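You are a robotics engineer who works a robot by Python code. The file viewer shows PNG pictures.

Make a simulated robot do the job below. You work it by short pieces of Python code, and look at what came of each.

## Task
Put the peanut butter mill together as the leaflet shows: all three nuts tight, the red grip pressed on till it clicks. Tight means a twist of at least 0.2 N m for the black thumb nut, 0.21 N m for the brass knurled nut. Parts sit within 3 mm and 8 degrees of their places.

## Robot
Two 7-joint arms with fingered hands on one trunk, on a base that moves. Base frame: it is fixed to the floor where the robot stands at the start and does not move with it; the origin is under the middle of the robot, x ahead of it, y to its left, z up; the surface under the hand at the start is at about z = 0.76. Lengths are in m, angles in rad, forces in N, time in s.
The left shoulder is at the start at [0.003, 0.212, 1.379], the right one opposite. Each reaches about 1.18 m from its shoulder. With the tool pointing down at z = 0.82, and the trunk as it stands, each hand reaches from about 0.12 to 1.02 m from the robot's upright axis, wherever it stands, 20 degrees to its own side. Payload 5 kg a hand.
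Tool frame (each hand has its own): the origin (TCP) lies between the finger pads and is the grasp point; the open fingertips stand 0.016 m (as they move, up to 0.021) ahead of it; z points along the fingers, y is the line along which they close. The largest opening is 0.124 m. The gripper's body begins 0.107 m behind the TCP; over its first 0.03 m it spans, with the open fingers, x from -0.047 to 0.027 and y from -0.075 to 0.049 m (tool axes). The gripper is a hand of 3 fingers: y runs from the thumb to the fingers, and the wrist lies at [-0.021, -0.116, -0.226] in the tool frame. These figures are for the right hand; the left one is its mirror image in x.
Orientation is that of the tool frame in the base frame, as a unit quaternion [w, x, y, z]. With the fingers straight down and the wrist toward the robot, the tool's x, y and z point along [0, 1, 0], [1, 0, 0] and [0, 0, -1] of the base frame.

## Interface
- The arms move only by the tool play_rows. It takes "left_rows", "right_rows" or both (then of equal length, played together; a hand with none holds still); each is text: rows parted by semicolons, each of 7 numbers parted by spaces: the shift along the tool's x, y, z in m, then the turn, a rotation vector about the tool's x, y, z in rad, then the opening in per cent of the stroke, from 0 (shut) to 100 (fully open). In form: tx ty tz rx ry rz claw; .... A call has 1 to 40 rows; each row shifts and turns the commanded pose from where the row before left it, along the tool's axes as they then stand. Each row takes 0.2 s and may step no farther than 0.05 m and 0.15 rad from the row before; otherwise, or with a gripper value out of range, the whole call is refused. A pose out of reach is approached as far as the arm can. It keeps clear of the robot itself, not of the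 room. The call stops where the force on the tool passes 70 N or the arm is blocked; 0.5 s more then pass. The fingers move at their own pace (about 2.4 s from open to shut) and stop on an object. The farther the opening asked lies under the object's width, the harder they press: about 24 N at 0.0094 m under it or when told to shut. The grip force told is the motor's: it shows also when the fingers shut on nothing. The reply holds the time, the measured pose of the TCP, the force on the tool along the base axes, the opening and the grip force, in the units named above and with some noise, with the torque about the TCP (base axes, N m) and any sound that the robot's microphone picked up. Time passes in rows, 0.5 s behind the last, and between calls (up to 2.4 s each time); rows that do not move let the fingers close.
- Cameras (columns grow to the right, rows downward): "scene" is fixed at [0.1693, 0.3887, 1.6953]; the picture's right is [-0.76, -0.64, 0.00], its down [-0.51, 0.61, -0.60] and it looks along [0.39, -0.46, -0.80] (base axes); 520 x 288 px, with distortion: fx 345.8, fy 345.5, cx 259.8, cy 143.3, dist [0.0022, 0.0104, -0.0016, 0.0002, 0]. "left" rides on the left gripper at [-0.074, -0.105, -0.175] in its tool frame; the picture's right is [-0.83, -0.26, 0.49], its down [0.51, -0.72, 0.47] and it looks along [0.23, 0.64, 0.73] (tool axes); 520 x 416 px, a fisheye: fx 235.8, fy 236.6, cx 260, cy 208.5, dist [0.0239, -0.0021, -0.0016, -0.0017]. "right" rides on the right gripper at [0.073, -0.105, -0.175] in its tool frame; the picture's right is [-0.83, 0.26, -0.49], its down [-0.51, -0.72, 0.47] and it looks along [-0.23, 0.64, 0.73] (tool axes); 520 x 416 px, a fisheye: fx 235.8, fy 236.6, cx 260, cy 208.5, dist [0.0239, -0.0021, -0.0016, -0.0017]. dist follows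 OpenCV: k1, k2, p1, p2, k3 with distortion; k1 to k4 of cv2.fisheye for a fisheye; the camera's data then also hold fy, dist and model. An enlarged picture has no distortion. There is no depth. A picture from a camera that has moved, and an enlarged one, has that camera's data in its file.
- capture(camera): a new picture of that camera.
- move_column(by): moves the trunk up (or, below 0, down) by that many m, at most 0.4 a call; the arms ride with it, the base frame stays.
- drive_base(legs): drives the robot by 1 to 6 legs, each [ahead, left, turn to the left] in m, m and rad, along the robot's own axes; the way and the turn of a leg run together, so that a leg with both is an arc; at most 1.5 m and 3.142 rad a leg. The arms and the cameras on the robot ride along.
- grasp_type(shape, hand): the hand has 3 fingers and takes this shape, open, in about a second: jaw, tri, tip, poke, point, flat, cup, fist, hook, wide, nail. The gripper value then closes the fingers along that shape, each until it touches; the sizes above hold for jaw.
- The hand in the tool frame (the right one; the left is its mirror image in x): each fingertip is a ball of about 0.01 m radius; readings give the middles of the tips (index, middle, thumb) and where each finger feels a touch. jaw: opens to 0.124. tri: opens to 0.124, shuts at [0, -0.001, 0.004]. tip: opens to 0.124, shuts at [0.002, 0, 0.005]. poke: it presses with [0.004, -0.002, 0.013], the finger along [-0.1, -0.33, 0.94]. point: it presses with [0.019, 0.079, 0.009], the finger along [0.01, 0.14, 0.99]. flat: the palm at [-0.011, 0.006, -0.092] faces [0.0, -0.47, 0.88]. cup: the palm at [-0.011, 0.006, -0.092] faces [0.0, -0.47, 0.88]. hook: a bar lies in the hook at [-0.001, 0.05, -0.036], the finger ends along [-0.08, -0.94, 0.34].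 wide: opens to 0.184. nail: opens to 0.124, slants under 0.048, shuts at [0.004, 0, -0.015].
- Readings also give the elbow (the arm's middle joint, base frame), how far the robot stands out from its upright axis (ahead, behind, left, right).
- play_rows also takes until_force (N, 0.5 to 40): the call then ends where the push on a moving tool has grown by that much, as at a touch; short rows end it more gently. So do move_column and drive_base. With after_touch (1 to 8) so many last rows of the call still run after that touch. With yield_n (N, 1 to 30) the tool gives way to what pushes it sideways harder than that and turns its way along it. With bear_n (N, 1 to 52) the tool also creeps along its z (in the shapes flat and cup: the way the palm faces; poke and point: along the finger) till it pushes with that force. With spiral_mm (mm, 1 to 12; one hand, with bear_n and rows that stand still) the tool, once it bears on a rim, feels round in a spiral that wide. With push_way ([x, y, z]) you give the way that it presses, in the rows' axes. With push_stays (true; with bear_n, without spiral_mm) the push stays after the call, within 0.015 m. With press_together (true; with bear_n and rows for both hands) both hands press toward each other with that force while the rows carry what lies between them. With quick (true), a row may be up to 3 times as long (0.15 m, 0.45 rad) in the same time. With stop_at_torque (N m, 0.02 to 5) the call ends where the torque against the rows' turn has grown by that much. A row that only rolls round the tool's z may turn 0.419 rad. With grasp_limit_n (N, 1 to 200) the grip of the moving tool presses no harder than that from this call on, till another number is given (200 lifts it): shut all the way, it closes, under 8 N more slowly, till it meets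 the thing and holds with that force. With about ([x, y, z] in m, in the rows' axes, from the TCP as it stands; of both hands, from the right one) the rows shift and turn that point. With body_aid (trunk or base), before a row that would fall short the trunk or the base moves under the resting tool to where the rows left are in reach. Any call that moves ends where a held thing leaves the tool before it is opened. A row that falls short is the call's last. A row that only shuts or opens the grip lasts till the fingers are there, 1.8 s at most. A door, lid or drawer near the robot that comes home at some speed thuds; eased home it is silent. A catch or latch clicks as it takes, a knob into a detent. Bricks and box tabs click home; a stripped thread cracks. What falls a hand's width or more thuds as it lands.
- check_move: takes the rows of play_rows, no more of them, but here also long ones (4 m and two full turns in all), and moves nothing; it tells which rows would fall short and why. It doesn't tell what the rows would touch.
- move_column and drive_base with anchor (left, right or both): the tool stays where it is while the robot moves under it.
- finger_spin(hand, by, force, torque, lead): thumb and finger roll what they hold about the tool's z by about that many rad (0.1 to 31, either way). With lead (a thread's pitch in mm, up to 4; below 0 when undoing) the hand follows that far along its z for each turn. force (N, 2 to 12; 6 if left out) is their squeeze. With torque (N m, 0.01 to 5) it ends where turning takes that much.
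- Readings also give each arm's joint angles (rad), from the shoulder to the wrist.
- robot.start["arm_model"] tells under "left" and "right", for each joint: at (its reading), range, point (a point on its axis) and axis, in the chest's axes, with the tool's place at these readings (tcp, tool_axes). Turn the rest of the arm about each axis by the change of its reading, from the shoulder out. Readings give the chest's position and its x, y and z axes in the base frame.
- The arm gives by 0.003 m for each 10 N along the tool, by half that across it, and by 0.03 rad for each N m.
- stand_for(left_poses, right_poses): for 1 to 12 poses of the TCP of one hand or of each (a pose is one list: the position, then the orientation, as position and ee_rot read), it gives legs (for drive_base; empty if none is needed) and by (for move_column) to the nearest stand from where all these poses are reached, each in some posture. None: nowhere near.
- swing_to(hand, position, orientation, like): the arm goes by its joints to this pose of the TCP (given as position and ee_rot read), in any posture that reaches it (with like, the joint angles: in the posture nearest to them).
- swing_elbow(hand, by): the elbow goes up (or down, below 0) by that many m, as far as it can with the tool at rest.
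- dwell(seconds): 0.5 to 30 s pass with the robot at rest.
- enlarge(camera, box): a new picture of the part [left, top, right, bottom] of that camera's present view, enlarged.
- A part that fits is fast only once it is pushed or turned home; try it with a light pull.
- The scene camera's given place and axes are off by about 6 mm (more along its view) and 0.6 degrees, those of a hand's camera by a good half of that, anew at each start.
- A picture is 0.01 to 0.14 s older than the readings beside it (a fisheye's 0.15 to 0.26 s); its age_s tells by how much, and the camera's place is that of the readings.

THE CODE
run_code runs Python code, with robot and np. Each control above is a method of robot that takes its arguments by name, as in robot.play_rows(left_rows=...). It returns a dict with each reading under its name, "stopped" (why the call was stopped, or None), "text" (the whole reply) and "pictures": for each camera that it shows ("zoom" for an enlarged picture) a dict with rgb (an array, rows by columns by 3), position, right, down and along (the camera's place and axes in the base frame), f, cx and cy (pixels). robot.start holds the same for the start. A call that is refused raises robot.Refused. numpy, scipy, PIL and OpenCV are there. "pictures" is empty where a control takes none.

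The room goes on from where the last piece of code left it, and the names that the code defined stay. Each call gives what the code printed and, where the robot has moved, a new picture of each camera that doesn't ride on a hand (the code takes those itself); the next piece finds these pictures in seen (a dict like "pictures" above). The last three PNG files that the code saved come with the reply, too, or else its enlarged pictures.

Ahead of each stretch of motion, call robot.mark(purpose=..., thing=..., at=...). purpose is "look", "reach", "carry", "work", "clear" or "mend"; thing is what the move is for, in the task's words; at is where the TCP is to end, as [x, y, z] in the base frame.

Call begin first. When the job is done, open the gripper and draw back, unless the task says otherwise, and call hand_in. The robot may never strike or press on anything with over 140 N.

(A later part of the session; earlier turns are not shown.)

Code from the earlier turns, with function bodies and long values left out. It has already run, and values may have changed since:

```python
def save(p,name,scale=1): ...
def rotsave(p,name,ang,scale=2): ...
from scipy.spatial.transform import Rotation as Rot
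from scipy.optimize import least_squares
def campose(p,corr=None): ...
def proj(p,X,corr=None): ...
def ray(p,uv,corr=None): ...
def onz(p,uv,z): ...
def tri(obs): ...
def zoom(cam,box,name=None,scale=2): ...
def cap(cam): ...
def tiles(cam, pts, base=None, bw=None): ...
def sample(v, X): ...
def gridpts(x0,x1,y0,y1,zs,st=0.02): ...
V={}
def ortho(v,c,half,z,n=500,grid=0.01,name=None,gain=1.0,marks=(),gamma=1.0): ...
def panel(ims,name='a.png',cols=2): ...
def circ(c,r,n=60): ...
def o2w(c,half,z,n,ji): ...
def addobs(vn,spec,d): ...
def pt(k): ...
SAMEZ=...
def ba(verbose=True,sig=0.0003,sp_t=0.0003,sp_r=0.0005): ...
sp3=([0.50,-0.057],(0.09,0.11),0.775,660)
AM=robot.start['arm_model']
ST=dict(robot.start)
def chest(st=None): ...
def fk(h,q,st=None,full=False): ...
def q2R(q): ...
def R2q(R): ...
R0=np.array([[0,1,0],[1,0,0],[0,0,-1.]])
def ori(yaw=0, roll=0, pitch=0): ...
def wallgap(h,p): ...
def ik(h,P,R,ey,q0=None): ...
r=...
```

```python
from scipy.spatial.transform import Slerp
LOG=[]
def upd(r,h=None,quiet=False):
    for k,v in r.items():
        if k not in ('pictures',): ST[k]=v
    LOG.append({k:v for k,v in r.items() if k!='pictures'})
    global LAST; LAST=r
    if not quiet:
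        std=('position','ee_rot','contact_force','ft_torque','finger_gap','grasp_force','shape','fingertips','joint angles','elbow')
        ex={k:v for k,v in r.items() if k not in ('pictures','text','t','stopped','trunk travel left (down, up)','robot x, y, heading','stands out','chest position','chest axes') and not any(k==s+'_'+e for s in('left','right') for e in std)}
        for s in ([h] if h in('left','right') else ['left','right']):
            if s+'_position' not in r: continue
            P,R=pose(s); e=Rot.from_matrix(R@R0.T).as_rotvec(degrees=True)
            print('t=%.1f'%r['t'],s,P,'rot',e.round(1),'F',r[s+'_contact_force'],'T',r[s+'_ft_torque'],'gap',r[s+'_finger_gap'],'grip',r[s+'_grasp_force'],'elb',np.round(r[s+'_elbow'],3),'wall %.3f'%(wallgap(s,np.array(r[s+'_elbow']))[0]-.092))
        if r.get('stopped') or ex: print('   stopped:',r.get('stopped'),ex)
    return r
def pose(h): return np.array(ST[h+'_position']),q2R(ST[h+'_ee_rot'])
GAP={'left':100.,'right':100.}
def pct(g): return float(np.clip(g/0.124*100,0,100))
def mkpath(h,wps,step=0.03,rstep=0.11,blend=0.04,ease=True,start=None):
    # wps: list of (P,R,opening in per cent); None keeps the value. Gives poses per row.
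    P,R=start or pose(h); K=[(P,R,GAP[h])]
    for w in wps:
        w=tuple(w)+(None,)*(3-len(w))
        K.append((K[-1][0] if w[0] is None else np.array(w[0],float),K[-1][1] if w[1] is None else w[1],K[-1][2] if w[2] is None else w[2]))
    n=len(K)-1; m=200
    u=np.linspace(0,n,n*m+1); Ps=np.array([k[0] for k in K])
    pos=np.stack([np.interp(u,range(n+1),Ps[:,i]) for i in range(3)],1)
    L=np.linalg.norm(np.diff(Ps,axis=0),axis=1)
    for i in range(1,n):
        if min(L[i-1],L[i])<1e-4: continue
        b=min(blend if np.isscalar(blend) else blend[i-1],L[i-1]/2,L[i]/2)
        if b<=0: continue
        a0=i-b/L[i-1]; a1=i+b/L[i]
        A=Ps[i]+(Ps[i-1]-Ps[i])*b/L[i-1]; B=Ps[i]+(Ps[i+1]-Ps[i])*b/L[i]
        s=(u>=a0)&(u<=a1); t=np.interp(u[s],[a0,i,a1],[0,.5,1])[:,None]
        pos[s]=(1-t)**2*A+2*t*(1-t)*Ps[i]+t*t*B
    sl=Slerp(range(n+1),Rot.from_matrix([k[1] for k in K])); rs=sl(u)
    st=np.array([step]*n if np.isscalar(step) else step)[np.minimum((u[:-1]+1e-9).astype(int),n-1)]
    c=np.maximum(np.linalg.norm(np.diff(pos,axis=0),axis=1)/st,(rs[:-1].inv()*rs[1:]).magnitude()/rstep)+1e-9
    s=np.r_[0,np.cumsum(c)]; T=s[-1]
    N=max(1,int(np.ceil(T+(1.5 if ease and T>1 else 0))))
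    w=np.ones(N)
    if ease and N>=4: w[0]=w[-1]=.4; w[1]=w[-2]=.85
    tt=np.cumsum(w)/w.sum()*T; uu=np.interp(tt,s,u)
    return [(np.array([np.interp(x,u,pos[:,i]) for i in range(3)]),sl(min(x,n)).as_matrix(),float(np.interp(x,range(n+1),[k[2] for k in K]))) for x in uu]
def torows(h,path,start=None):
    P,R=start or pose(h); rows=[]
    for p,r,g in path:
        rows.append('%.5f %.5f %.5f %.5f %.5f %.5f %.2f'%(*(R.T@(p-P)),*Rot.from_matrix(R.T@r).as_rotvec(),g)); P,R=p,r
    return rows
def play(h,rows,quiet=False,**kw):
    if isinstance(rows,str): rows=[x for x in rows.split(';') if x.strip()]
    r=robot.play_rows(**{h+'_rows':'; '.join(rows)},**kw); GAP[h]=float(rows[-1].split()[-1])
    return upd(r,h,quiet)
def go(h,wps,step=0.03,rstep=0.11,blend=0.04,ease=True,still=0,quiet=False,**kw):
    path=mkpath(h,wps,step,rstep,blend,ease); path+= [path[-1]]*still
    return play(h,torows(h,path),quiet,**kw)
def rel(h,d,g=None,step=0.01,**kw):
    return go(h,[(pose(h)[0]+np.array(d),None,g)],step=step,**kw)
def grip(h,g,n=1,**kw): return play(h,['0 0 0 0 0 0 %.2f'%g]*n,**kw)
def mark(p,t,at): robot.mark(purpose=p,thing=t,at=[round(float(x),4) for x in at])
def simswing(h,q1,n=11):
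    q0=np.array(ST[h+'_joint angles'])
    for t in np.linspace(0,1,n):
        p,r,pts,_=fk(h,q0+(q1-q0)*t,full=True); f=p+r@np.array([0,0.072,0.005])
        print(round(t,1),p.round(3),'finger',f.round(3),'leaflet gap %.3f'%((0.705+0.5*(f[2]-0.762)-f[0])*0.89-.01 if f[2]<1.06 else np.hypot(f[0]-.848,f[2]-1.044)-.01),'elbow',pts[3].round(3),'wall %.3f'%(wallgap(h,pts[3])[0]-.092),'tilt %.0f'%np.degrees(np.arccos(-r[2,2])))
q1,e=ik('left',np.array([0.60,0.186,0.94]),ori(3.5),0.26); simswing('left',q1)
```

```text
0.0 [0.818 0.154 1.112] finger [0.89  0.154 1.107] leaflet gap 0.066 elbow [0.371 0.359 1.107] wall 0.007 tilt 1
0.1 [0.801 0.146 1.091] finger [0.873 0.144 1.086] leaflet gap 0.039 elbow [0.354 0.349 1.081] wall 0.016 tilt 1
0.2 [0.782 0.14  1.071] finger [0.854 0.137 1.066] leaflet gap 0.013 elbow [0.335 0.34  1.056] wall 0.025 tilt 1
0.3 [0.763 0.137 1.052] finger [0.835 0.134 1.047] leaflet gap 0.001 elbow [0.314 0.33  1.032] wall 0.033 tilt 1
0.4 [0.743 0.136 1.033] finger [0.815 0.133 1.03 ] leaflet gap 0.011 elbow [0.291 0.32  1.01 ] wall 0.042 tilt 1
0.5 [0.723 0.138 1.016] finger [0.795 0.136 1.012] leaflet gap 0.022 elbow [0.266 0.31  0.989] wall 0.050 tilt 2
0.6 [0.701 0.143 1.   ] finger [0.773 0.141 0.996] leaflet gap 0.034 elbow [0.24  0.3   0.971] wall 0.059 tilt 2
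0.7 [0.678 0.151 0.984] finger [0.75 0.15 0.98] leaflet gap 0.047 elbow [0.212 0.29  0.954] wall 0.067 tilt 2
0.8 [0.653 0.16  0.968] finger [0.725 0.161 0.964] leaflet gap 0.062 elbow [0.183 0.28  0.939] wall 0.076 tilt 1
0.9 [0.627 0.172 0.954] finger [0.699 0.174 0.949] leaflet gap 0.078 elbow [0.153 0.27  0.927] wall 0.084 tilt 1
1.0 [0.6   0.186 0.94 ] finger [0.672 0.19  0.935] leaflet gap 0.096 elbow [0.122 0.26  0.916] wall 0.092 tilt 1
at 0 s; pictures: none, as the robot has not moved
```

```python
q1,e=ik('left',np.array([0.60,0.186,1.02]),ori(3.5),0.26); simswing('left',q1)
sp=([0.64,0.17],0.05,0.81,600)
addobs('scene0',sp,{'jar':(364-151,(127+430)/2)}); addobs('left0',sp,{'jar':((49+353)/2,(750+1056)/2-604)}); addobs('right0',sp,{'jar':((622+922)/2-604,(729+1034)/2-604)})
ba(['jar','shaft','hole','studL','studR','dBL','dBR','wA'])
```

```text
0.0 [0.818 0.154 1.112] finger [0.89  0.154 1.107] leaflet gap 0.066 elbow [0.371 0.359 1.107] wall 0.007 tilt 1
0.1 [0.799 0.146 1.101] finger [0.871 0.144 1.096] leaflet gap 0.047 elbow [0.357 0.349 1.085] wall 0.016 tilt 1
0.2 [0.78 0.14 1.09] finger [0.852 0.138 1.086] leaflet gap 0.032 elbow [0.342 0.34  1.064] wall 0.025 tilt 1
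0.3 [0.761 0.138 1.081] finger [0.833 0.135 1.076] leaflet gap 0.026 elbow [0.326 0.33  1.043] wall 0.034 tilt 1
0.4 [0.74  0.138 1.071] finger [0.812 0.135 1.067] leaflet gap 0.033 elbow [0.308 0.32  1.024] wall 0.043 tilt 1
0.5 [0.719 0.14  1.062] finger [0.791 0.137 1.059] leaflet gap 0.045 elbow [0.288 0.31  1.005] wall 0.052 tilt 1
0.6 [0.698 0.145 1.054] finger [0.77  0.143 1.05 ] leaflet gap 0.061 elbow [0.268 0.3   0.988] wall 0.061 tilt 1
0.7 [0.675 0.152 1.045] finger [0.747 0.151 1.041] leaflet gap 0.077 elbow [0.246 0.29  0.972] wall 0.069 tilt 1
0.8 [0.651 0.162 1.037] finger [0.723 0.162 1.033] leaflet gap 0.094 elbow [0.223 0.28  0.958] wall 0.078 tilt 1
0.9 [0.626 0.173 1.028] finger [0.698 0.175 1.024] leaflet gap 0.112 elbow [0.199 0.27  0.945] wall 0.087 tilt 1
1.0 [0.6   0.186 1.02 ] finger [0.672 0.19  1.015] leaflet gap 0.132 elbow [0.175 0.26  0.933] wall 0.095 tilt 1
rms mm 0.12146247950695868 worst [(('left0', 'lf4'), np.float64(0.29)), (('left0', 'lf3'), np.float64(0.28)), (('scene0', 'lf4'), np.float64(0.27)), (('scene0', 'dBR'), np.float64(0.26)), (('scene0', 'pegL'), np.float64(0.26))]
scene [-4.2145 -0.1352  4.1665 -7.3196 -0.6947 -2.2063] sd [3.1639 2.7391 4.9041 2.4577 2.71   2.9607]
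left [-0.4783 -0.6968 -1.4365 -3.6473 -1.6935  4.9502] sd [2.2092 2.0288 2.2751 3.6629 2.7892 3.0914]
right [-0.5837  1.5631  0.414   2.2171  0.1688 -2.5115] sd [2.1854 2.6318 2.0349 2.8349 2.4355 2.7915]
jar [0.6408 0.1854 0.8152] [2.7 2.8 3.8]
shaft [0.6283 0.1277 0.9177] [2.4 2.4 3.2]
hole [ 0.5025 -0.0567  0.8688] [2.3 2.  3.4]
studL [0.4987 0.0092 0.909 ] [2.3 2.1 3.2]
studR [ 0.5067 -0.1226  0.909 ] [2.3 2.  3.2]
dBL [0.4564 0.1478 0.7685] [2.7 2.7 4.1]
dBR [0.4619 0.0789 0.7685] [2.6 2.4 4.1]
wA [ 0.6952 -0.2021  0.7687] [2.6 2.3 4.1]
at 0 s; pictures: none, as the robot has not moved
```

```python
mark('reach','jar',[0.641,0.185,0.797])
r=upd(robot.swing_to(hand='left',position=[0.60,0.186,1.02],orientation=R2q(ori(3.5)),like=[float(x) for x in q1]))
print(r['text'])
GL=gridpts(0.36,0.74,-0.2,0.42,[0.77,0.86])
V['left1']=tiles('left',GL)
V['scene1']=tiles('scene',gridpts(0.36,0.74,0.06,0.42,[0.77,0.80]))
save(V['left1'],'a.png',2)
ortho(V['left1'],[0.55,0.14],(0.21,0.29),0.78,1300,0.02,'b.png')
```

```text
t=1.1 left [0.8049 0.1561 1.1063] rot [ 0.4 -0.7  0.4] F [0.8, 0.2, 0.1] T [0.0, 0.0, 0.0] gap 0.1236 grip 0.0 elb [0.361 0.371 1.105] wall -0.005
t=1.1 right [ 0.5089 -0.4329  1.0848] rot [0.3 0.  0. ] F [0.7, -0.5, -0.4] T [0.0, 0.02, 0.02] gap 0.1235 grip 0.0 elb [ 0.062 -0.526  1.019] wall 0.019
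   stopped: stopped (left hand): the arm was blocked (forearm on something outside); the commanded pose is now the measured one {'the left forearm leant on something, up to 32 N': '', 'stops so far': 1, 'stopped (left hand)': 'the arm was blocked (forearm on something outside); the commanded pose is now the measured one'}
t: 1.1
left_position: [0.8049, 0.1561, 1.1063]
left_ee_rot: [0.002, 0.705, 0.71, 0.007]
left_contact_force: [0.8, 0.2, 0.1]
left_ft_torque: [0.0, 0.0, 0.0]
left_finger_gap: 0.1236
left_grasp_force: 0.0
left_shape: jaw
left_fingertips: [[-0.0089, 0.071, 0.0037], [0.0164, 0.0709, 0.0045], [0.0006, -0.0724, 0.0015]]
left_joint angles: [0.958, 0.375, -0.504, 1.621, 0.408, -1.607, 0.489]
left_elbow: [0.3606, 0.3709, 1.105]
right_position: [0.5089, -0.4329, 1.0848]
right_ee_rot: [-0.002, 0.707, 0.707, 0.002]
right_contact_force: [0.7, -0.5, -0.4]
right_ft_torque: [0.0, 0.02, 0.02]
right_finger_gap: 0.1235
right_grasp_force: 0.0
right_shape: jaw
right_fingertips: [[0.0091, 0.0714, 0.0041], [-0.0158, 0.0721, 0.0055], [0.0008, -0.0718, 0.002]]
right_joint angles: [0.195, 0.7, 0.304, 2.244, 0.754, -1.7, 0.227]
right_elbow: [0.0618, -0.5259, 1.0194]
the left forearm leant on something, up to 32 N
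trunk travel left (down, up): [-0.564, 0.0]
robot x, y, heading: [-0.0028, -0.0017, -0.002]
stands out: [0.9, 0.26, 0.459, 0.619]
chest position: [-0.0185, -0.0018, 1.3817]
chest axes: [[0.9932, 0.0003, -0.1163], [0.0, 1.0, 0.0019], [0.1163, -0.0019, 0.9932]]
stops so far: 1
stopped (left hand): the arm was blocked (forearm on something outside); the commanded pose is now the measured one
at 1 s; pictures: scene, a.png, b.png
```

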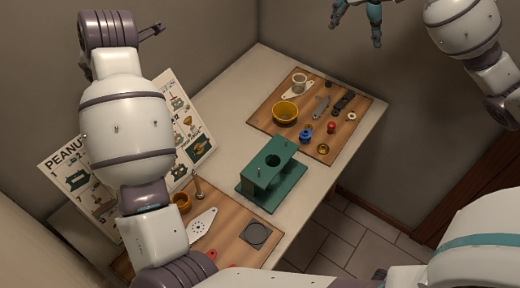

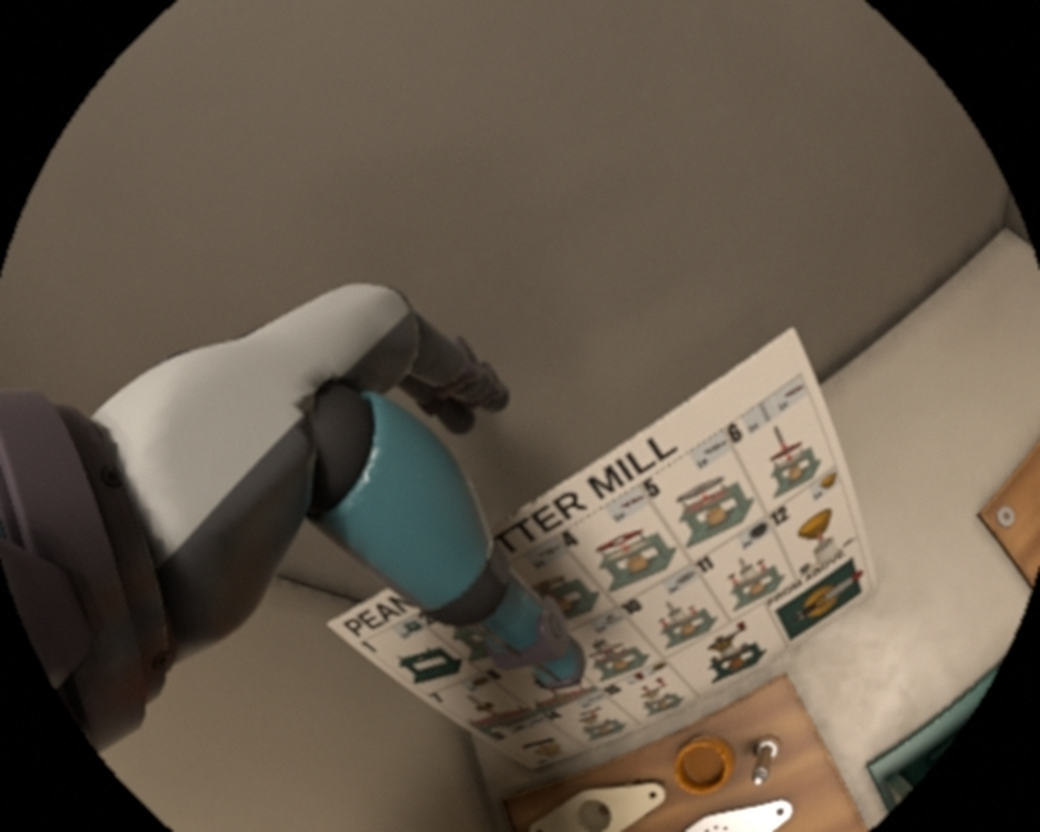

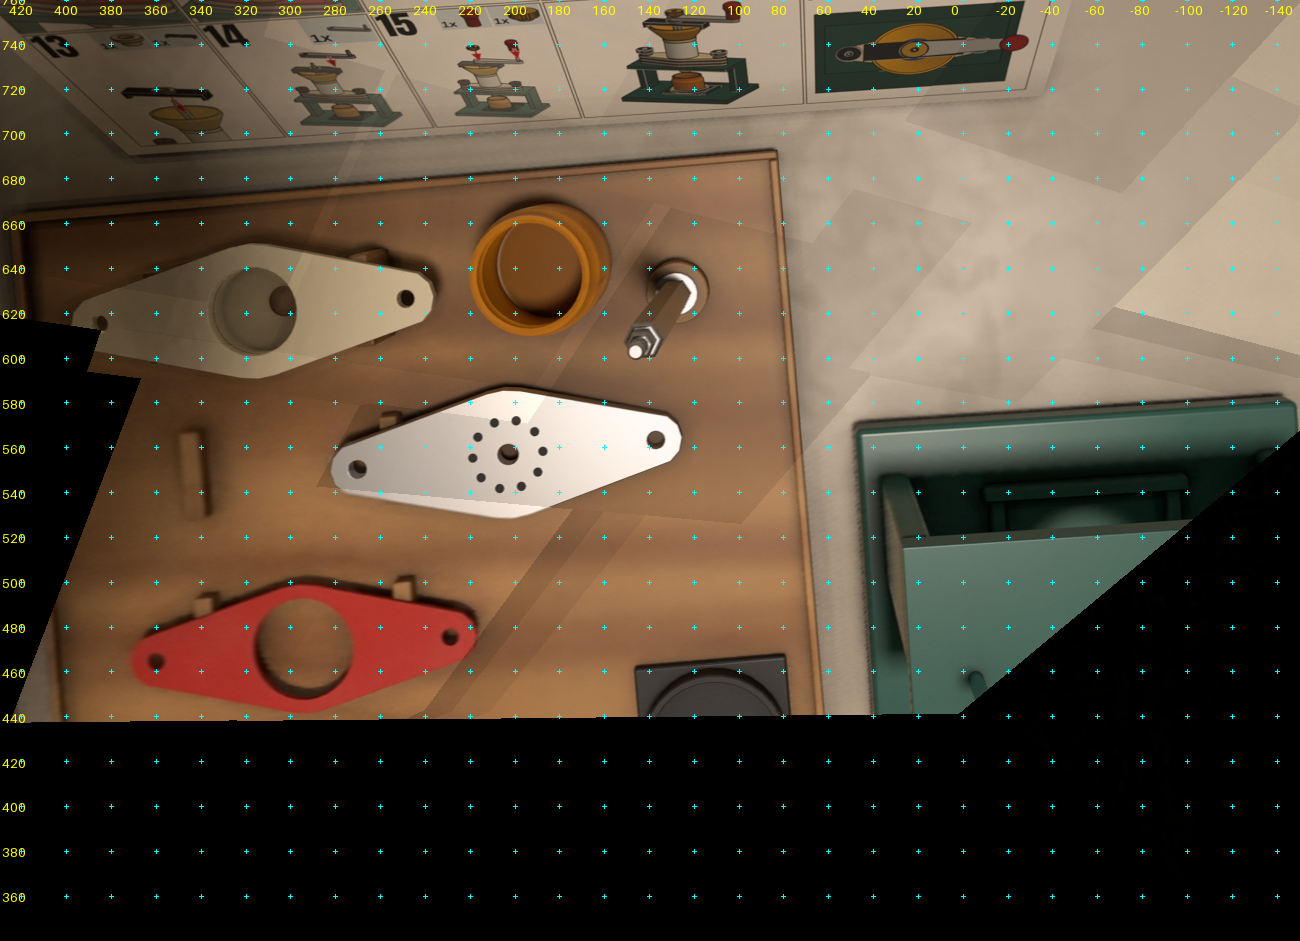

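```python
mark('mend','left elbow off the wall',pose('left')[0])
r=upd(robot.swing_elbow(hand='left',by=-0.04))
print(r['text'])
save(cap('scene'),'a.png',1)
```

```text
t=2.2 left [0.805  0.1581 1.1074] rot [ 0.2 -0.6  0.4] F [-1.5, -0.1, -0.1] T [-0.04, 0.05, -0.03] gap 0.1236 grip 0.1 elb [0.355 0.306 1.069] wall 0.059
t=2.2 right [ 0.5111 -0.4324  1.0854] rot [0.2 0.  0. ] F [-0.3, -0.1, 0.6] T [-0.01, -0.02, 0.03] gap 0.1235 grip 0.0 elb [ 0.062 -0.526  1.019] wall 0.019
   stopped: None {'the left forearm leant on something, up to 14 N': '', 'stops so far': 1}
t: 2.2
left_position: [0.805, 0.1581, 1.1074]
left_ee_rot: [0.002, 0.705, 0.71, 0.005]
left_contact_force: [-1.5, -0.1, -0.1]
left_ft_torque: [-0.04, 0.05, -0.03]
left_finger_gap: 0.1236
left_grasp_force: 0.1
left_shape: jaw
left_fingertips: [[-0.0089, 0.071, 0.0037], [0.0164, 0.0709, 0.0045], [0.0006, -0.0724, 0.0015]]
left_joint angles: [0.89, 0.222, -0.311, 1.618, 0.241, -1.665, 0.318]
left_elbow: [0.3554, 0.3062, 1.0692]
right_position: [0.5111, -0.4324, 1.0854]
right_ee_rot: [-0.001, 0.707, 0.707, 0.001]
right_contact_force: [-0.3, -0.1, 0.6]
right_ft_torque: [-0.01, -0.02, 0.03]
right_finger_gap: 0.1235
right_grasp_force: 0.0
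right_shape: jaw
right_fingertips: [[0.0091, 0.0714, 0.0041], [-0.0158, 0.0721, 0.0055], [0.0008, -0.0718, 0.002]]
right_joint angles: [0.195, 0.7, 0.304, 2.243, 0.754, -1.7, 0.227]
right_elbow: [0.0618, -0.5259, 1.0194]
the left forearm leant on something, up to 14 N
trunk travel left (down, up): [-0.564, 0.0]
robot x, y, heading: [-0.0028, -0.0015, -0.002]
stands out: [0.901, 0.26, 0.386, 0.617]
chest position: [-0.017, 0.0005, 1.3817]
chest axes: [[0.9933, 0.0, -0.1158], [-0.0001, 1.0, -0.0006], [0.1158, 0.0006, 0.9933]]
stops so far: 1
at 2 s; pictures: scene, a.png
```

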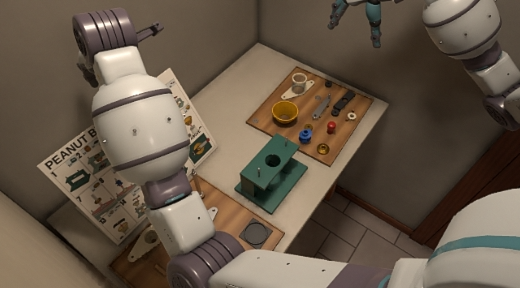

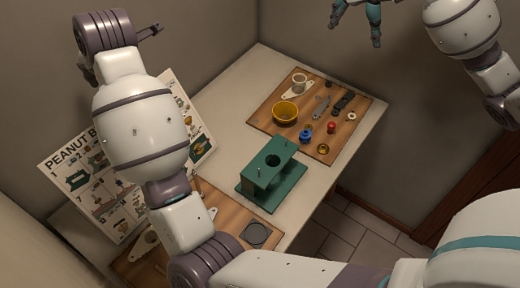

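```python
mark('reach','jar',[0.641,0.185,0.797])
q0=np.array(ST['left_joint angles'])
r=go('left',[(pose('left')[0]+np.array([-0.015,0.002,-0.002]),ori(0.5),96)],ease=False)
print(r['left_joint angles'],np.array(r['left_joint angles'])-q0,r['stands out'],r['pictures'].keys())
def jac(h,q):
    p,R,pts,axs=fk(h,q,full=True)
    return np.r_[np.cross(axs,p-pts).T,axs.T]
J=jac('left',q0); nz=np.linalg.svd(J)[2][-1]; print('null',nz,'comp',nz@(np.array(r['left_joint angles'])-q0))
qa=np.array(robot.start['left_joint angles']); qb=np.array(LOG[0]['left_joint angles']); nz0=np.linalg.svd(jac('left',qa))[2][-1]; print('swing null',nz0,nz0@(qb-qa))
```

```text
t=3.3 left [0.7892 0.1592 1.1057] rot [ 0.  -0.3  0.4] F [0.1, -0.1, 1.2] T [0.0, 0.0, -0.02] gap 0.1141 grip 0.1 elb [0.348 0.308 1.061] wall 0.057
   stopped: None {"left joints allow a turn about the tool's z of": [3.316, -1.745], 'stops so far': 1}
[0.866, 0.23, -0.304, 1.663, 0.248, -1.689, 0.325] [-0.024  0.008  0.007  0.045  0.007 -0.024  0.007] [0.885, 0.26, 0.39, 0.617] dict_keys([])
null [ 0.1481  0.4495 -0.5194 -0.      0.4954  0.1214  0.496 ] comp 0.0004315792866240443
swing null [ 0.2276  0.4025 -0.5673 -0.      0.4721  0.1945  0.4513] 0.02889269858969219
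at 3 s; pictures: scene
```

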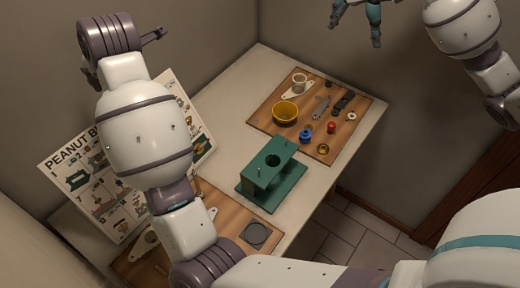

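```python
def sim(h,path,q=None,start=None):
    q=np.array(ST[h+'_joint angles'] if q is None else q,float)
    P0_,R0_=start or pose(h); pf,Rf=fk(h,q); dP=pf-P0_; dR=Rf@R0_.T
    out=[]; Pp,Rp=P0_,R0_
    for P,R,g in path:
        w=Rot.from_matrix(R@Rp.T).as_rotvec()
        for a in (.25,.5,.75,1.,1.):
            Pt=Pp+(P-Pp)*a+dP; Rt=dR@Rot.from_rotvec(w*a).as_matrix()@Rp
            p,r=fk(h,q); e=np.r_[Pt-p,Rot.from_matrix(Rt@r.T).as_rotvec()]
            q=q+np.linalg.pinv(jac(h,q))@e
        Pp,Rp=P,R
        pts=fk(h,q,full=True)[2]; out.append((q.copy(),pts))
    return out
def report(h,path,q=None,start=None,show=True):
    o=sim(h,path,q,start); rg=np.array(AM[h]['range'])
    eg=min(wallgap(h,p[3])[0]-.092 for _,p in o); wg=min(wallgap(h,p[5])[0]-.075 for _,p in o)
    lim=min(min((q-rg[:,0]).min(),(rg[:,1]-q).min()) for q,_ in o)
    if show: print('  sim: rows',len(path),'elbow gap %.3f wrist gap %.3f joint margin %.2f'%(eg,wg,lim),'end elbow',o[-1][1][3].round(3),'q',o[-1][0].round(2))
    return min(eg,wg),o[-1][0]
def go(h,wps,step=0.03,rstep=0.11,blend=0.04,ease=True,still=0,quiet=False,mingap=0.018,**kw):
    path=mkpath(h,wps,step,rstep,blend,ease); path+= [path[-1]]*still
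    g,qe=report(h,path,show=False)
    if g<mingap: report(h,path); raise RuntimeError('too near the wall')
    r=play(h,torows(h,path),quiet,**kw)
    dq=np.array(ST[h+'_joint angles'])-qe
    if np.abs(dq).max()>0.04 and not r.get('stopped'): print('   joints off the forecast by',dq.round(2))
    return r
def chain(h,legs):
    q=None; st=None
    for w in legs:
        path=mkpath(h,w,start=st); _,q=report(h,path,q,st); st=path[-1][:2]
chain('left',[[([0.66,0.18,1.06],ori(2),80),([0.62,0.186,0.95],ori(3.5),62)],[([0.641,0.185,0.797],ori(3.5))],[([0.641,0.185,0.85],None),([0.425,0.11,0.83],ori(-86))],[([0.44,-0.06,0.79],ori(-86.5))],[([0.46,-0.06,0.79],ori(-86.5,30))],[([0.625,0.305,0.80],ori(4))],[([0.503,-0.057,0.88],ori(3.5))],[([0.475,0.288,0.78],ori(4))],[([0.503,-0.057,0.88],ori(3.5))],[([0.40,0.29,0.78],ori(4))]])
```

```text
sim: rows 10 elbow gap -0.005 wrist gap 0.191 joint margin 0.24 end elbow [0.156 0.359 0.95 ] q [ 0.39  0.33 -0.27  2.04  0.17 -1.6   0.43]
  sim: rows 7 elbow gap -0.005 wrist gap 0.191 joint margin 0.43 end elbow [0.116 0.346 0.933] q [ 0.29  0.31 -0.31  1.79  0.09 -1.26  0.44]
  sim: rows 18 elbow gap -0.158 wrist gap 0.145 joint margin 0.48 end elbow [0.099 0.508 1.015] q [ 0.3   0.71 -0.59  2.04  1.15 -1.25 -0.8 ]
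  sim: rows 8 elbow gap -0.150 wrist gap 0.171 joint margin 0.48 end elbow [0.153 0.375 0.955] q [ 0.4   0.4  -0.78  1.88  0.89 -1.26 -0.68]
  sim: rows 7 elbow gap -0.045 wrist gap 0.332 joint margin 0.49 end elbow [0.086 0.395 0.944] q [ 0.25  0.45 -0.83  2.02  0.4  -0.95 -0.75]
  sim: rows 17 elbow gap -0.055 wrist gap 0.073 joint margin 0.48 end elbow [0.078 0.346 0.925] q [ 0.2   0.29 -0.02  1.8   0.2  -1.24  0.16]
  sim: rows 15 elbow gap 0.009 wrist gap 0.084 joint margin 0.28 end elbow [0.033 0.136 0.906] q [ 0.12 -0.12 -0.52  2.06 -0.42 -1.54  0.44]
  sim: rows 14 elbow gap -0.029 wrist gap 0.082 joint margin 0.30 end elbow [-0.073  0.37   0.933] q [-0.13  0.34 -0.02  2.09  0.17 -1.19  0.27]
  sim: rows 14 elbow gap -0.022 wrist gap 0.093 joint margin 0.28 end elbow [0.033 0.137 0.906] q [ 0.12 -0.12 -0.52  2.06 -0.42 -1.54  0.44]
  sim: rows 15 elbow gap -0.052 wrist gap 0.075 joint margin 0.27 end elbow [-0.149  0.389  0.96 ] q [-0.31  0.38  0.    2.21  0.16 -1.13  0.32]
at 3 s; pictures: none, as the robot has not moved
```

```python
def withstand(bx,by,f):
    old=ST['chest position']; ST['chest position']=[-0.017+bx,0.0005+by,1.3817]
    try: return f()
    finally: ST['chest position']=old
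def trial(h,seq,ey,bx,by):
    P,R=np.array(seq[0][0]),seq[0][1]
    q,e=ik(h,P,R,ey,[0.5,0.2,-0.2,1.6,0.1,-1.3,0.3]); st=(P,R); G=[];T=[];L=[];E=[]; rg=np.array(AM[h]['range'])
    for P,R in seq[1:]:
        path=mkpath(h,[(P,R)],step=0.06,rstep=0.25,ease=False,start=st); o=sim(h,path,q,st); q=o[-1][0]; st=path[-1][:2]
        for qq,p in o:
            G.append(wallgap(h,p[3])[0]-.092); d=np.abs(p[3][:2]-[bx,by])-[0.12,0.15]; T.append(np.linalg.norm(np.maximum(d,0))-.08); L.append(min((qq-rg[:,0]).min(),(rg[:,1]-qq).min()))
        E.append(round(o[-1][1][3][1],2))
    return round(min(G),3),round(min(T),3),round(min(L),2),E,o[-1][1][3].round(2)
M=([0.503,-0.057,0.92],ori(3.5))
seqL=[([0.641,0.185,0.797],ori(3.5)),([0.425,0.11,0.79],ori(-86)),([0.44,-0.06,0.79],ori(-86.5)),([0.46,-0.06,0.79],ori(-86.5,30)),([0.625,0.305,0.80],ori(4)),M,([0.475,0.288,0.78],ori(4)),M,([0.40,0.29,0.78],ori(4)),M]
for bx in [0,-0.15,-0.25]:
  for by in [0,-0.1,-0.16]:
    for ey in [0.13,0.19,0.25]:
        print(bx,by,ey,withstand(bx,by,lambda:trial('left',seqL,ey,bx,by)))
```

```text
0 0 0.13 (np.float64(0.021), np.float64(-0.08), np.float64(-0.2), [np.float64(0.32), np.float64(0.22), np.float64(0.26), np.float64(0.17), np.float64(-0.06), np.float64(0.15), np.float64(-0.07), np.float64(0.16), np.float64(-0.07)], array([-0.03, -0.07,  0.99]))
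0 0 0.19 (np.float64(-0.042), np.float64(-0.08), np.float64(-0.04), [np.float64(0.39), np.float64(0.28), np.float64(0.31), np.float64(0.22), np.float64(-0.0), np.float64(0.22), np.float64(-0.0), np.float64(0.23), np.float64(-0.0)], array([-0.01, -0.  ,  0.95]))
0 0 0.25 (np.float64(-0.097), np.float64(-0.08), np.float64(0.11), [np.float64(0.44), np.float64(0.33), np.float64(0.35), np.float64(0.27), np.float64(0.06), np.float64(0.28), np.float64(0.06), np.float64(0.3), np.float64(0.06)], array([0.02, 0.06, 0.92]))
0 -0.1 0.13 (np.float64(0.029), np.float64(-0.08), np.float64(0.03), [np.float64(0.32), np.float64(0.22), np.float64(0.24), np.float64(0.16), np.float64(-0.07), np.float64(0.15), np.float64(-0.07), np.float64(0.15), np.float64(-0.07)], array([-0.  , -0.07,  0.93]))
0 -0.1 0.19 (np.float64(-0.029), np.float64(-0.08), np.float64(0.19), [np.float64(0.38), np.float64(0.27), np.float64(0.29), np.float64(0.21), np.float64(0.0), np.float64(0.21), np.float64(0.0), np.float64(0.22), np.float64(0.0)], array([0.01, 0.  , 0.91]))
0 -0.1 0.25 (np.float64(-0.077), np.float64(-0.064), np.float64(0.23), [np.float64(0.42), np.float64(0.32), np.float64(0.34), np.float64(0.26), np.float64(0.07), np.float64(0.27), np.float64(0.07), np.float64(0.28), np.float64(0.07)], array([0.03, 0.07, 0.9 ]))
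0 -0.16 0.13 (np.float64(0.041), np.float64(-0.08), np.float64(0.18), [np.float64(0.3), np.float64(0.22), np.float64(0.22), np.float64(0.16), np.float64(-0.06), np.float64(0.14), np.float64(-0.06), np.float64(0.14), np.float64(-0.06)], array([ 0.01, -0.06,  0.91]))
0 -0.16 0.19 (np.float64(-0.013), np.float64(-0.059), np.float64(0.23), [np.float64(0.36), np.float64(0.27), np.float64(0.28), np.float64(0.21), np.float64(0.01), np.float64(0.2), np.float64(0.01), np.float64(0.21), np.float64(0.01)], array([0.02, 0.01, 0.9 ]))
0 -0.16 0.25 (np.float64(-0.057), np.float64(0.008), np.float64(0.23), [np.float64(0.4), np.float64(0.31), np.float64(0.32), np.float64(0.26), np.float64(0.08), np.float64(0.27), np.float64(0.08), np.float64(0.27), np.float64(0.08)], array([0.04, 0.08, 0.9 ]))
-0.15 0 0.13 (np.float64(0.09), np.float64(-0.08), np.float64(-0.26), [np.float64(0.25), np.float64(0.16), np.float64(0.19), np.float64(0.16), np.float64(-0.08), np.float64(0.12), np.float64(-0.08), np.float64(0.11), np.float64(-0.08)], array([-0.04, -0.08,  1.02]))
-0.15 0 0.19 (np.float64(0.019), np.float64(-0.08), np.float64(-0.06), [np.float64(0.33), np.float64(0.23), np.float64(0.25), np.float64(0.21), np.float64(-0.01), np.float64(0.19), np.float64(-0.01), np.float64(0.19), np.float64(-0.01)], array([-0.02, -0.01,  0.97]))
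-0.15 0 0.25 (np.float64(-0.042), np.float64(-0.08), np.float64(0.11), [np.float64(0.39), np.float64(0.28), np.float64(0.31), np.float64(0.27), np.float64(0.06), np.float64(0.27), np.float64(0.06), np.float64(0.27), np.float64(0.06)], array([0.  , 0.06, 0.95]))
-0.15 -0.1 0.13 (np.float64(0.086), np.float64(-0.08), np.float64(0.01), [np.float64(0.26), np.float64(0.17), np.float64(0.18), np.float64(0.16), np.float64(-0.07), np.float64(0.13), np.float64(-0.07), np.float64(0.13), np.float64(-0.07)], array([-0.01, -0.07,  0.96]))
-0.15 -0.1 0.19 (np.float64(0.024), np.float64(-0.071), np.float64(0.19), [np.float64(0.32), np.float64(0.23), np.float64(0.25), np.float64(0.21), np.float64(0.01), np.float64(0.2), np.float64(0.01), np.float64(0.2), np.float64(0.01)], array([-0.  ,  0.01,  0.93]))
-0.15 -0.1 0.25 (np.float64(-0.027), np.float64(-0.019), np.float64(0.37), [np.float64(0.37), np.float64(0.28), np.float64(0.3), np.float64(0.26), np.float64(0.09), np.float64(0.28), np.float64(0.09), np.float64(0.29), np.float64(0.09)], array([0.02, 0.09, 0.93]))
-0.15 -0.16 0.13 (np.float64(0.092), np.float64(-0.071), np.float64(0.18), [np.float64(0.25), np.float64(0.17), np.float64(0.18), np.float64(0.16), np.float64(-0.06), np.float64(0.14), np.float64(-0.05), np.float64(0.14), np.float64(-0.05)], array([-0.  , -0.05,  0.93]))
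-0.15 -0.16 0.19 (np.float64(0.035), np.float64(-0.027), np.float64(0.36), [np.float64(0.31), np.float64(0.22), np.float64(0.24), np.float64(0.21), np.float64(0.03), np.float64(0.21), np.float64(0.03), np.float64(0.21), np.float64(0.03)], array([0.01, 0.03, 0.93]))
-0.15 -0.16 0.25 (np.float64(-0.011), np.float64(0.054), np.float64(0.45), [np.float64(0.36), np.float64(0.27), np.float64(0.3), np.float64(0.26), np.float64(0.11), np.float64(0.29), np.float64(0.11), np.float64(0.3), np.float64(0.11)], array([0.03, 0.11, 0.94]))
-0.25 0 0.13 (np.float64(0.157), np.float64(-0.04), np.float64(-0.32), [np.float64(0.19), np.float64(0.1), np.float64(0.11), np.float64(0.17), np.float64(-0.09), np.float64(0.09), np.float64(-0.09), np.float64(0.07), np.float64(-0.09)], array([-0.05, -0.09,  1.07]))
-0.25 0 0.19 (np.float64(0.067), np.float64(-0.069), np.float64(-0.08), [np.float64(0.28), np.float64(0.18), np.float64(0.2), np.float64(0.22), np.float64(-0.01), np.float64(0.18), np.float64(-0.01), np.float64(0.17), np.float64(-0.01)], array([-0.03, -0.01,  1.01]))
-0.25 0 0.25 (np.float64(-0.006), np.float64(-0.019), np.float64(0.15), [np.float64(0.35), np.float64(0.25), np.float64(0.28), np.float64(0.28), np.float64(0.08), np.float64(0.28), np.float64(0.08), np.float64(0.28), np.float64(0.08)], array([-0.01,  0.08,  0.98]))
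-0.25 -0.1 0.13 (np.float64(0.135), np.float64(-0.038), np.float64(-0.01), [np.float64(0.21), np.float64(0.12), np.float64(0.13), np.float64(0.17), np.float64(-0.08), np.float64(0.12), np.float64(-0.08), np.float64(0.11), np.float64(-0.08)], array([-0.03, -0.08,  1.  ]))
-0.25 -0.1 0.19 (np.float64(0.061), np.float64(0.003), np.float64(0.23), [np.float64(0.28), np.float64(0.19), np.float64(0.22), np.float64(0.22), np.float64(0.03), np.float64(0.22), np.float64(0.03), np.float64(0.22), np.float64(0.03)], array([-0.01,  0.03,  0.97]))
-0.25 -0.1 0.25 (np.float64(-0.003), np.float64(0.087), np.float64(0.47), [np.float64(0.34), np.float64(0.25), np.float64(0.29), np.float64(0.27), np.float64(0.13), np.float64(0.32), np.float64(0.13), np.float64(0.34), np.float64(0.13)], array([0.02, 0.13, 0.98]))
-0.25 -0.16 0.13 (np.float64(0.133), np.float64(-0.006), np.float64(0.19), [np.float64(0.21), np.float64(0.12), np.float64(0.14), np.float64(0.17), np.float64(-0.05), np.float64(0.14), np.float64(-0.05), np.float64(0.14), np.float64(-0.05)], array([-0.02, -0.05,  0.97]))
-0.25 -0.16 0.19 (np.float64(0.065), np.float64(0.069), np.float64(0.45), [np.float64(0.28), np.float64(0.2), np.float64(0.23), np.float64(0.21), np.float64(0.07), np.float64(0.24), np.float64(0.07), np.float64(0.26), np.float64(0.07)], array([-0.  ,  0.07,  0.97]))
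-0.25 -0.16 0.25 (np.float64(-0.05), np.float64(0.176), np.float64(0.58), [np.float64(0.33), np.float64(0.25), np.float64(0.3), np.float64(0.27), np.float64(0.19), np.float64(0.35), np.float64(0.19), np.float64(0.39), np.float64(0.19)], array([0.03, 0.19, 1.01]))
at 3 s; pictures: none, as the robot has not moved
```

```python
def fmt(t): return 'wall %.3f torso %.3f lim %.2f'%t[:3]+' '+' '.join('%.2f'%e for e in t[3])+' '+str(t[4])
MH=([0.503,-0.057,1.03],ori(3.5)); ML=([0.503,-0.057,0.92],ori(3.5))
seqR=[([0.445,-0.252,0.78],ori(3)),MH,([0.514,-0.244,0.81],ori(3)),MH,([0.67,-0.42,0.83],ori(-14)),MH,([0.695,-0.2,0.78],ori(3)),([0.499,0.009,0.92],ori(3.5)),([0.592,-0.437,0.78],ori(3)),ML,([0.598,-0.512,0.78],ori(3)),ML,([0.505,-0.479,0.78],ori(0)),MH]
for bx,by in [(-0.2,-0.13),(-0.2,-0.10),(-0.2,-0.07),(-0.25,-0.10)]:
    for ey in [0.18,0.21]: print('L',bx,by,ey,fmt(withstand(bx,by,lambda:trial('left',seqL,ey,bx,by))))
    for ey in [-0.28,-0.32,-0.36]: print('R',bx,by,ey,fmt(withstand(bx,by,lambda:trial('right',seqR,ey,bx,by))))
for P,R in [([0.625,0.305,0.80],ori(4)),([0.641,0.185,0.797],ori(3.5))]:
    q,e=withstand(-0.2,-0.12,lambda:ik('left',np.array(P),R,0.21)); print(q.round(2),e)
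for P,R in [([0.67,-0.42,0.83],ori(-14)),([0.695,-0.2,0.78],ori(3))]:
    q,e=withstand(-0.2,-0.12,lambda:ik('right',np.array(P),R,-0.4)); print(q.round(2),e)
```

```text
L -0.2 -0.13 0.18 wall 0.056 torso -0.023 lim 0.26 0.29 0.20 0.22 0.20 0.01 0.20 0.01 0.20 0.01 [-0.01  0.01  0.95]
L -0.2 -0.13 0.21 wall 0.028 torso 0.010 lim 0.36 0.32 0.23 0.25 0.23 0.06 0.24 0.06 0.25 0.06 [0.   0.06 0.94]
R -0.2 -0.13 -0.28 wall 0.123 torso -0.080 lim -0.04 -0.15 -0.27 -0.15 -0.34 -0.15 -0.27 -0.13 -0.38 -0.16 -0.42 -0.16 -0.39 -0.16 [ 0.03 -0.16  1.  ]
R -0.2 -0.13 -0.32 wall 0.098 torso -0.061 lim 0.04 -0.19 -0.31 -0.19 -0.37 -0.19 -0.29 -0.16 -0.41 -0.20 -0.45 -0.20 -0.43 -0.20 [ 0.05 -0.2   0.99]
R -0.2 -0.13 -0.36 wall 0.073 torso -0.031 lim 0.12 -0.22 -0.35 -0.22 -0.39 -0.22 -0.30 -0.19 -0.44 -0.23 -0.47 -0.23 -0.46 -0.23 [ 0.06 -0.23  0.99]
L -0.2 -0.1 0.18 wall 0.053 torso -0.048 lim 0.18 0.29 0.20 0.22 0.20 0.00 0.19 0.00 0.19 0.00 [-0.01  0.    0.95]
L -0.2 -0.1 0.21 wall 0.023 torso -0.018 lim 0.27 0.32 0.23 0.25 0.23 0.04 0.23 0.04 0.24 0.04 [-0.    0.04  0.95]
R -0.2 -0.1 -0.28 wall 0.128 torso -0.071 lim 0.02 -0.15 -0.27 -0.15 -0.34 -0.15 -0.26 -0.13 -0.38 -0.16 -0.42 -0.16 -0.39 -0.16 [ 0.04 -0.16  0.99]
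R -0.2 -0.1 -0.32 wall 0.104 torso -0.042 lim 0.10 -0.19 -0.31 -0.19 -0.36 -0.19 -0.28 -0.16 -0.40 -0.20 -0.44 -0.20 -0.43 -0.20 [ 0.06 -0.2   0.99]
R -0.2 -0.1 -0.36 wall 0.080 torso -0.004 lim 0.18 -0.22 -0.35 -0.22 -0.38 -0.22 -0.29 -0.19 -0.43 -0.23 -0.47 -0.23 -0.46 -0.24 [ 0.07 -0.24  0.99]
L -0.2 -0.07 0.18 wall 0.051 torso -0.069 lim 0.09 0.29 0.20 0.22 0.21 -0.01 0.19 -0.01 0.19 -0.01 [-0.02 -0.01  0.96]
L -0.2 -0.07 0.21 wall 0.020 torso -0.046 lim 0.19 0.33 0.23 0.26 0.23 0.03 0.23 0.03 0.23 0.03 [-0.01  0.03  0.95]
R -0.2 -0.07 -0.28 wall 0.134 torso -0.051 lim 0.09 -0.16 -0.27 -0.16 -0.33 -0.16 -0.25 -0.13 -0.37 -0.16 -0.41 -0.16 -0.39 -0.17 [ 0.05 -0.17  0.98]
R -0.2 -0.07 -0.32 wall 0.112 torso -0.015 lim 0.17 -0.19 -0.31 -0.19 -0.35 -0.19 -0.27 -0.16 -0.40 -0.20 -0.43 -0.20 -0.42 -0.20 [ 0.06 -0.2   0.98]
R -0.2 -0.07 -0.36 wall 0.088 torso 0.019 lim 0.25 -0.23 -0.34 -0.23 -0.38 -0.23 -0.29 -0.19 -0.43 -0.24 -0.46 -0.24 -0.46 -0.24 [ 0.07 -0.24  0.99]
L -0.25 -0.1 0.18 wall 0.072 torso -0.010 lim 0.19 0.27 0.18 0.21 0.21 0.01 0.20 0.01 0.20 0.01 [-0.02  0.01  0.97]
L -0.25 -0.1 0.21 wall 0.039 torso 0.027 lim 0.31 0.31 0.21 0.24 0.24 0.06 0.25 0.06 0.26 0.06 [-0.01  0.06  0.97]
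R -0.25 -0.1 -0.28 wall 0.127 torso -0.036 lim 0.03 -0.16 -0.27 -0.16 -0.35 -0.16 -0.27 -0.13 -0.38 -0.17 -0.42 -0.17 -0.39 -0.17 [ 0.03 -0.17  1.01]
R -0.25 -0.1 -0.32 wall 0.107 torso -0.011 lim 0.11 -0.20 -0.31 -0.20 -0.36 -0.19 -0.27 -0.17 -0.40 -0.20 -0.44 -0.20 -0.43 -0.20 [ 0.04 -0.2   1.01]
R -0.25 -0.1 -0.36 wall 0.086 torso 0.024 lim 0.19 -0.23 -0.35 -0.23 -0.38 -0.23 -0.28 -0.20 -0.43 -0.24 -0.46 -0.24 -0.46 -0.24 [ 0.05 -0.24  1.01]
[ 0.67  0.24  0.15  1.11  0.24 -1.06 -0.19] 4.630984128824061e-07
[ 0.68  0.26 -0.18  1.15  0.24 -1.04  0.13] 2.43020030765706e-07
[ 0.75  0.15 -0.06  1.11  0.   -1.11  0.25] 7.507860566580149e-07
[ 0.99  0.2  -0.91  0.84  0.44 -0.85  0.56] 2.7720216488891225e-06
at 3 s; pictures: none, as the robot has not moved
```

```python
Pr,Rr=fk('right',ST['right_joint angles'])
for ey in [-0.46,-0.42,-0.38,-0.34]:
    q,e=ik('right',Pr,Rr,ey); el=fk('right',q,full=True)[2][3]; G=[]
    for a in np.linspace(0,1,21)[1:]:
        def f():
            global q
            for i in range(3):
                p,r=fk('right',q); q=q+np.linalg.pinv(jac('right',q))@np.r_[Pr-p,Rot.from_matrix(Rr@r.T).as_rotvec()]
            return fk('right',q,full=True)[2][3]
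        e2=withstand(-0.2*a,-0.115*a,f); G.append(wallgap('right',e2)[0]-.092)
    print(ey,el.round(3),'->',e2.round(3),'min gap',round(min(G),3),q.round(2))
def f():
    st=(pose('left')[0]+np.array([-0.2,-0.115,0]),pose('left')[1])
    path=mkpath('left',[([0.625,0.18,0.96],ori(3.5)),([0.641,0.185,0.797],None)],start=st); report('left',path,None,st)
withstand(-0.2,-0.115,f)
```

```text
-0.46 [ 0.099 -0.46   0.98 ] -> [ 0.064 -0.508  1.02 ] min gap 0.036 [ 0.66  0.39 -0.05  1.86  0.39 -1.72  0.15]
-0.42 [ 0.121 -0.42   0.964] -> [ 0.07  -0.473  1.009] min gap 0.071 [ 0.66  0.31  0.02  1.86  0.31 -1.75  0.07]
-0.38 [ 0.143 -0.38   0.953] -> [ 0.077 -0.436  1.001] min gap 0.107 [ 0.67  0.22  0.09  1.86  0.24 -1.78 -0.02]
-0.34 [ 0.145 -0.376  0.952] -> [ 0.078 -0.433  1.001] min gap 0.111 [ 0.67  0.22  0.1   1.86  0.23 -1.78 -0.03]
  sim: rows 14 elbow gap 0.103 wrist gap 0.192 joint margin 0.34 end elbow [0.084 0.226 1.012] q [ 0.69  0.29 -0.24  1.14  0.27 -1.03  0.17]
at 3 s; pictures: none, as the robot has not moved
```

```python
mark('reach','jar (stand in the middle of the room, elbows clear of the walls)',[0.641,0.185,0.797])
r=upd(robot.swing_elbow(hand='right',by=-0.06),'right')
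if not r['stopped'] and r['right_elbow'][1]>-0.45:
    r=upd(robot.drive_base(legs=[[-0.2,-0.115,0.0]],anchor='right'))
    print(r['text'])
save(cap('scene'),'a.png',2)
```

```text
t=4.7 right [ 0.5108 -0.4319  1.0851] rot [0.3 0.  0. ] F [-0.2, -0.8, 0.3] T [0.02, -0.03, -0.03] gap 0.1235 grip 0.0 elb [ 0.115 -0.431  0.967] wall 0.110
   stopped: None {'stops so far': 1}
t=10.0 left [0.5899 0.0444 1.1024] rot [ 0.  -0.2  0.5] F [-0.4, -1.2, -0.1] T [-0.03, -0.02, 0.01] gap 0.1141 grip 0.0 elb [0.148 0.193 1.062] wall 0.160
t=10.0 right [ 0.5101 -0.4308  1.0869] rot [0.2 0.1 0.2] F [0.1, 0.0, 0.0] T [-0.02, 0.01, 0.03] gap 0.1235 grip 0.0 elb [ 0.068 -0.483  1.01 ] wall 0.061
   stopped: None {'stops so far': 1}
t: 10.0
left_position: [0.5899, 0.0444, 1.1024]
left_ee_rot: [0.001, 0.704, 0.71, 0.001]
left_contact_force: [-0.4, -1.2, -0.1]
left_ft_torque: [-0.03, -0.02, 0.01]
left_finger_gap: 0.1141
left_grasp_force: 0.0
left_shape: jaw
left_fingertips: [[-0.0094, 0.0688, 0.0045], [0.0166, 0.0694, 0.0051], [-0.0002, -0.0713, 0.0017]]
left_joint angles: [0.866, 0.23, -0.304, 1.663, 0.246, -1.689, 0.325]
left_elbow: [0.1476, 0.1931, 1.0616]
right_position: [0.5101, -0.4308, 1.0869]
right_ee_rot: [-0.002, 0.706, 0.708, 0.001]
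right_contact_force: [0.1, 0.0, 0.0]
right_ft_torque: [-0.02, 0.01, 0.03]
right_finger_gap: 0.1235
right_grasp_force: 0.0
right_shape: jaw
right_fingertips: [[0.0091, 0.0714, 0.0041], [-0.0158, 0.0721, 0.0055], [0.0008, -0.0718, 0.002]]
right_joint angles: [0.665, 0.33, 0.0, 1.857, 0.335, -1.747, 0.094]
right_elbow: [0.068, -0.4831, 1.0097]
trunk travel left (down, up): [-0.564, 0.0]
robot x, y, heading: [-0.204, -0.1159, -0.0]
stands out: [0.886, 0.26, 0.39, 0.44]
chest position: [-0.2173, -0.1162, 1.3816]
chest axes: [[0.9932, 0.0008, -0.1162], [-0.0009, 1.0, -0.0004], [0.1162, 0.0005, 0.9932]]
stops so far: 1
at 10 s; pictures: scene, a.png
```

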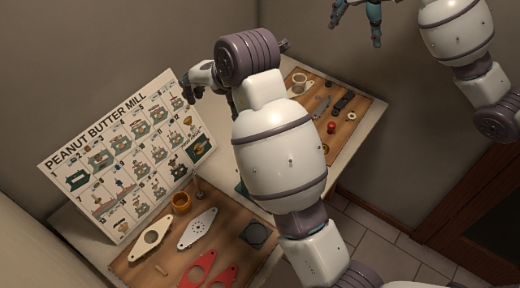

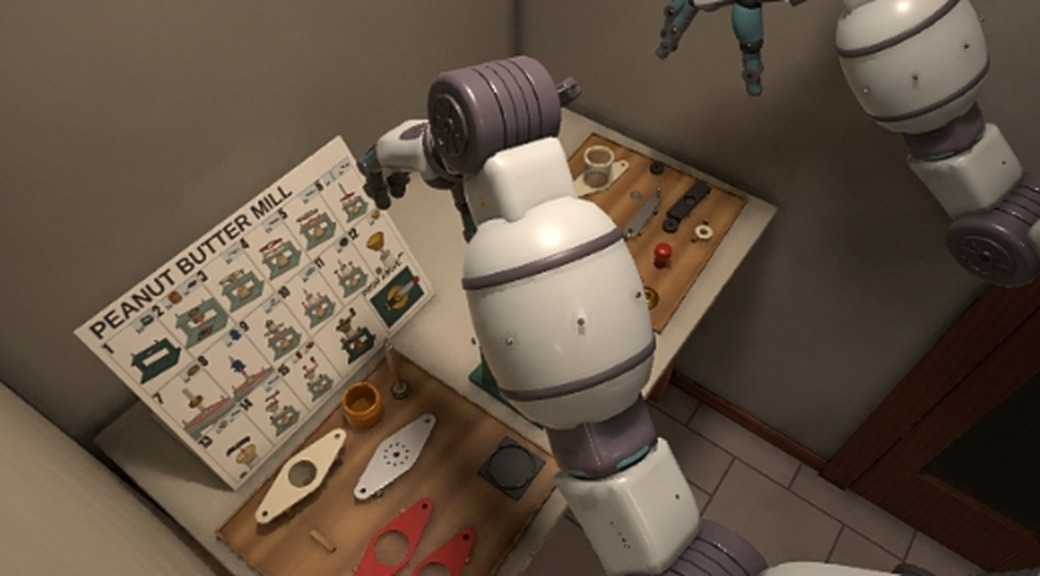

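```python
V['left2']=tiles('left',GL)
V['scene2']=tiles('scene',gridpts(0.34,0.74,0.0,0.42,[0.77,0.80]))
V['right2']=tiles('right',gridpts(0.42,0.72,-0.52,0.2,[0.78,0.88],0.02))
rotsave(zoom('scene',[70,135,130,180]),'a.png',-35,2)
spA=([0.54,0.16],(0.2,0.26),0.78,1300)
ortho(V['scene2'],*spA,0.02,'b.png'); ortho(V['left2'],*spA,0.02,'c.png')
```

```text
at 10 s; pictures: a.png, b.png, c.png
```

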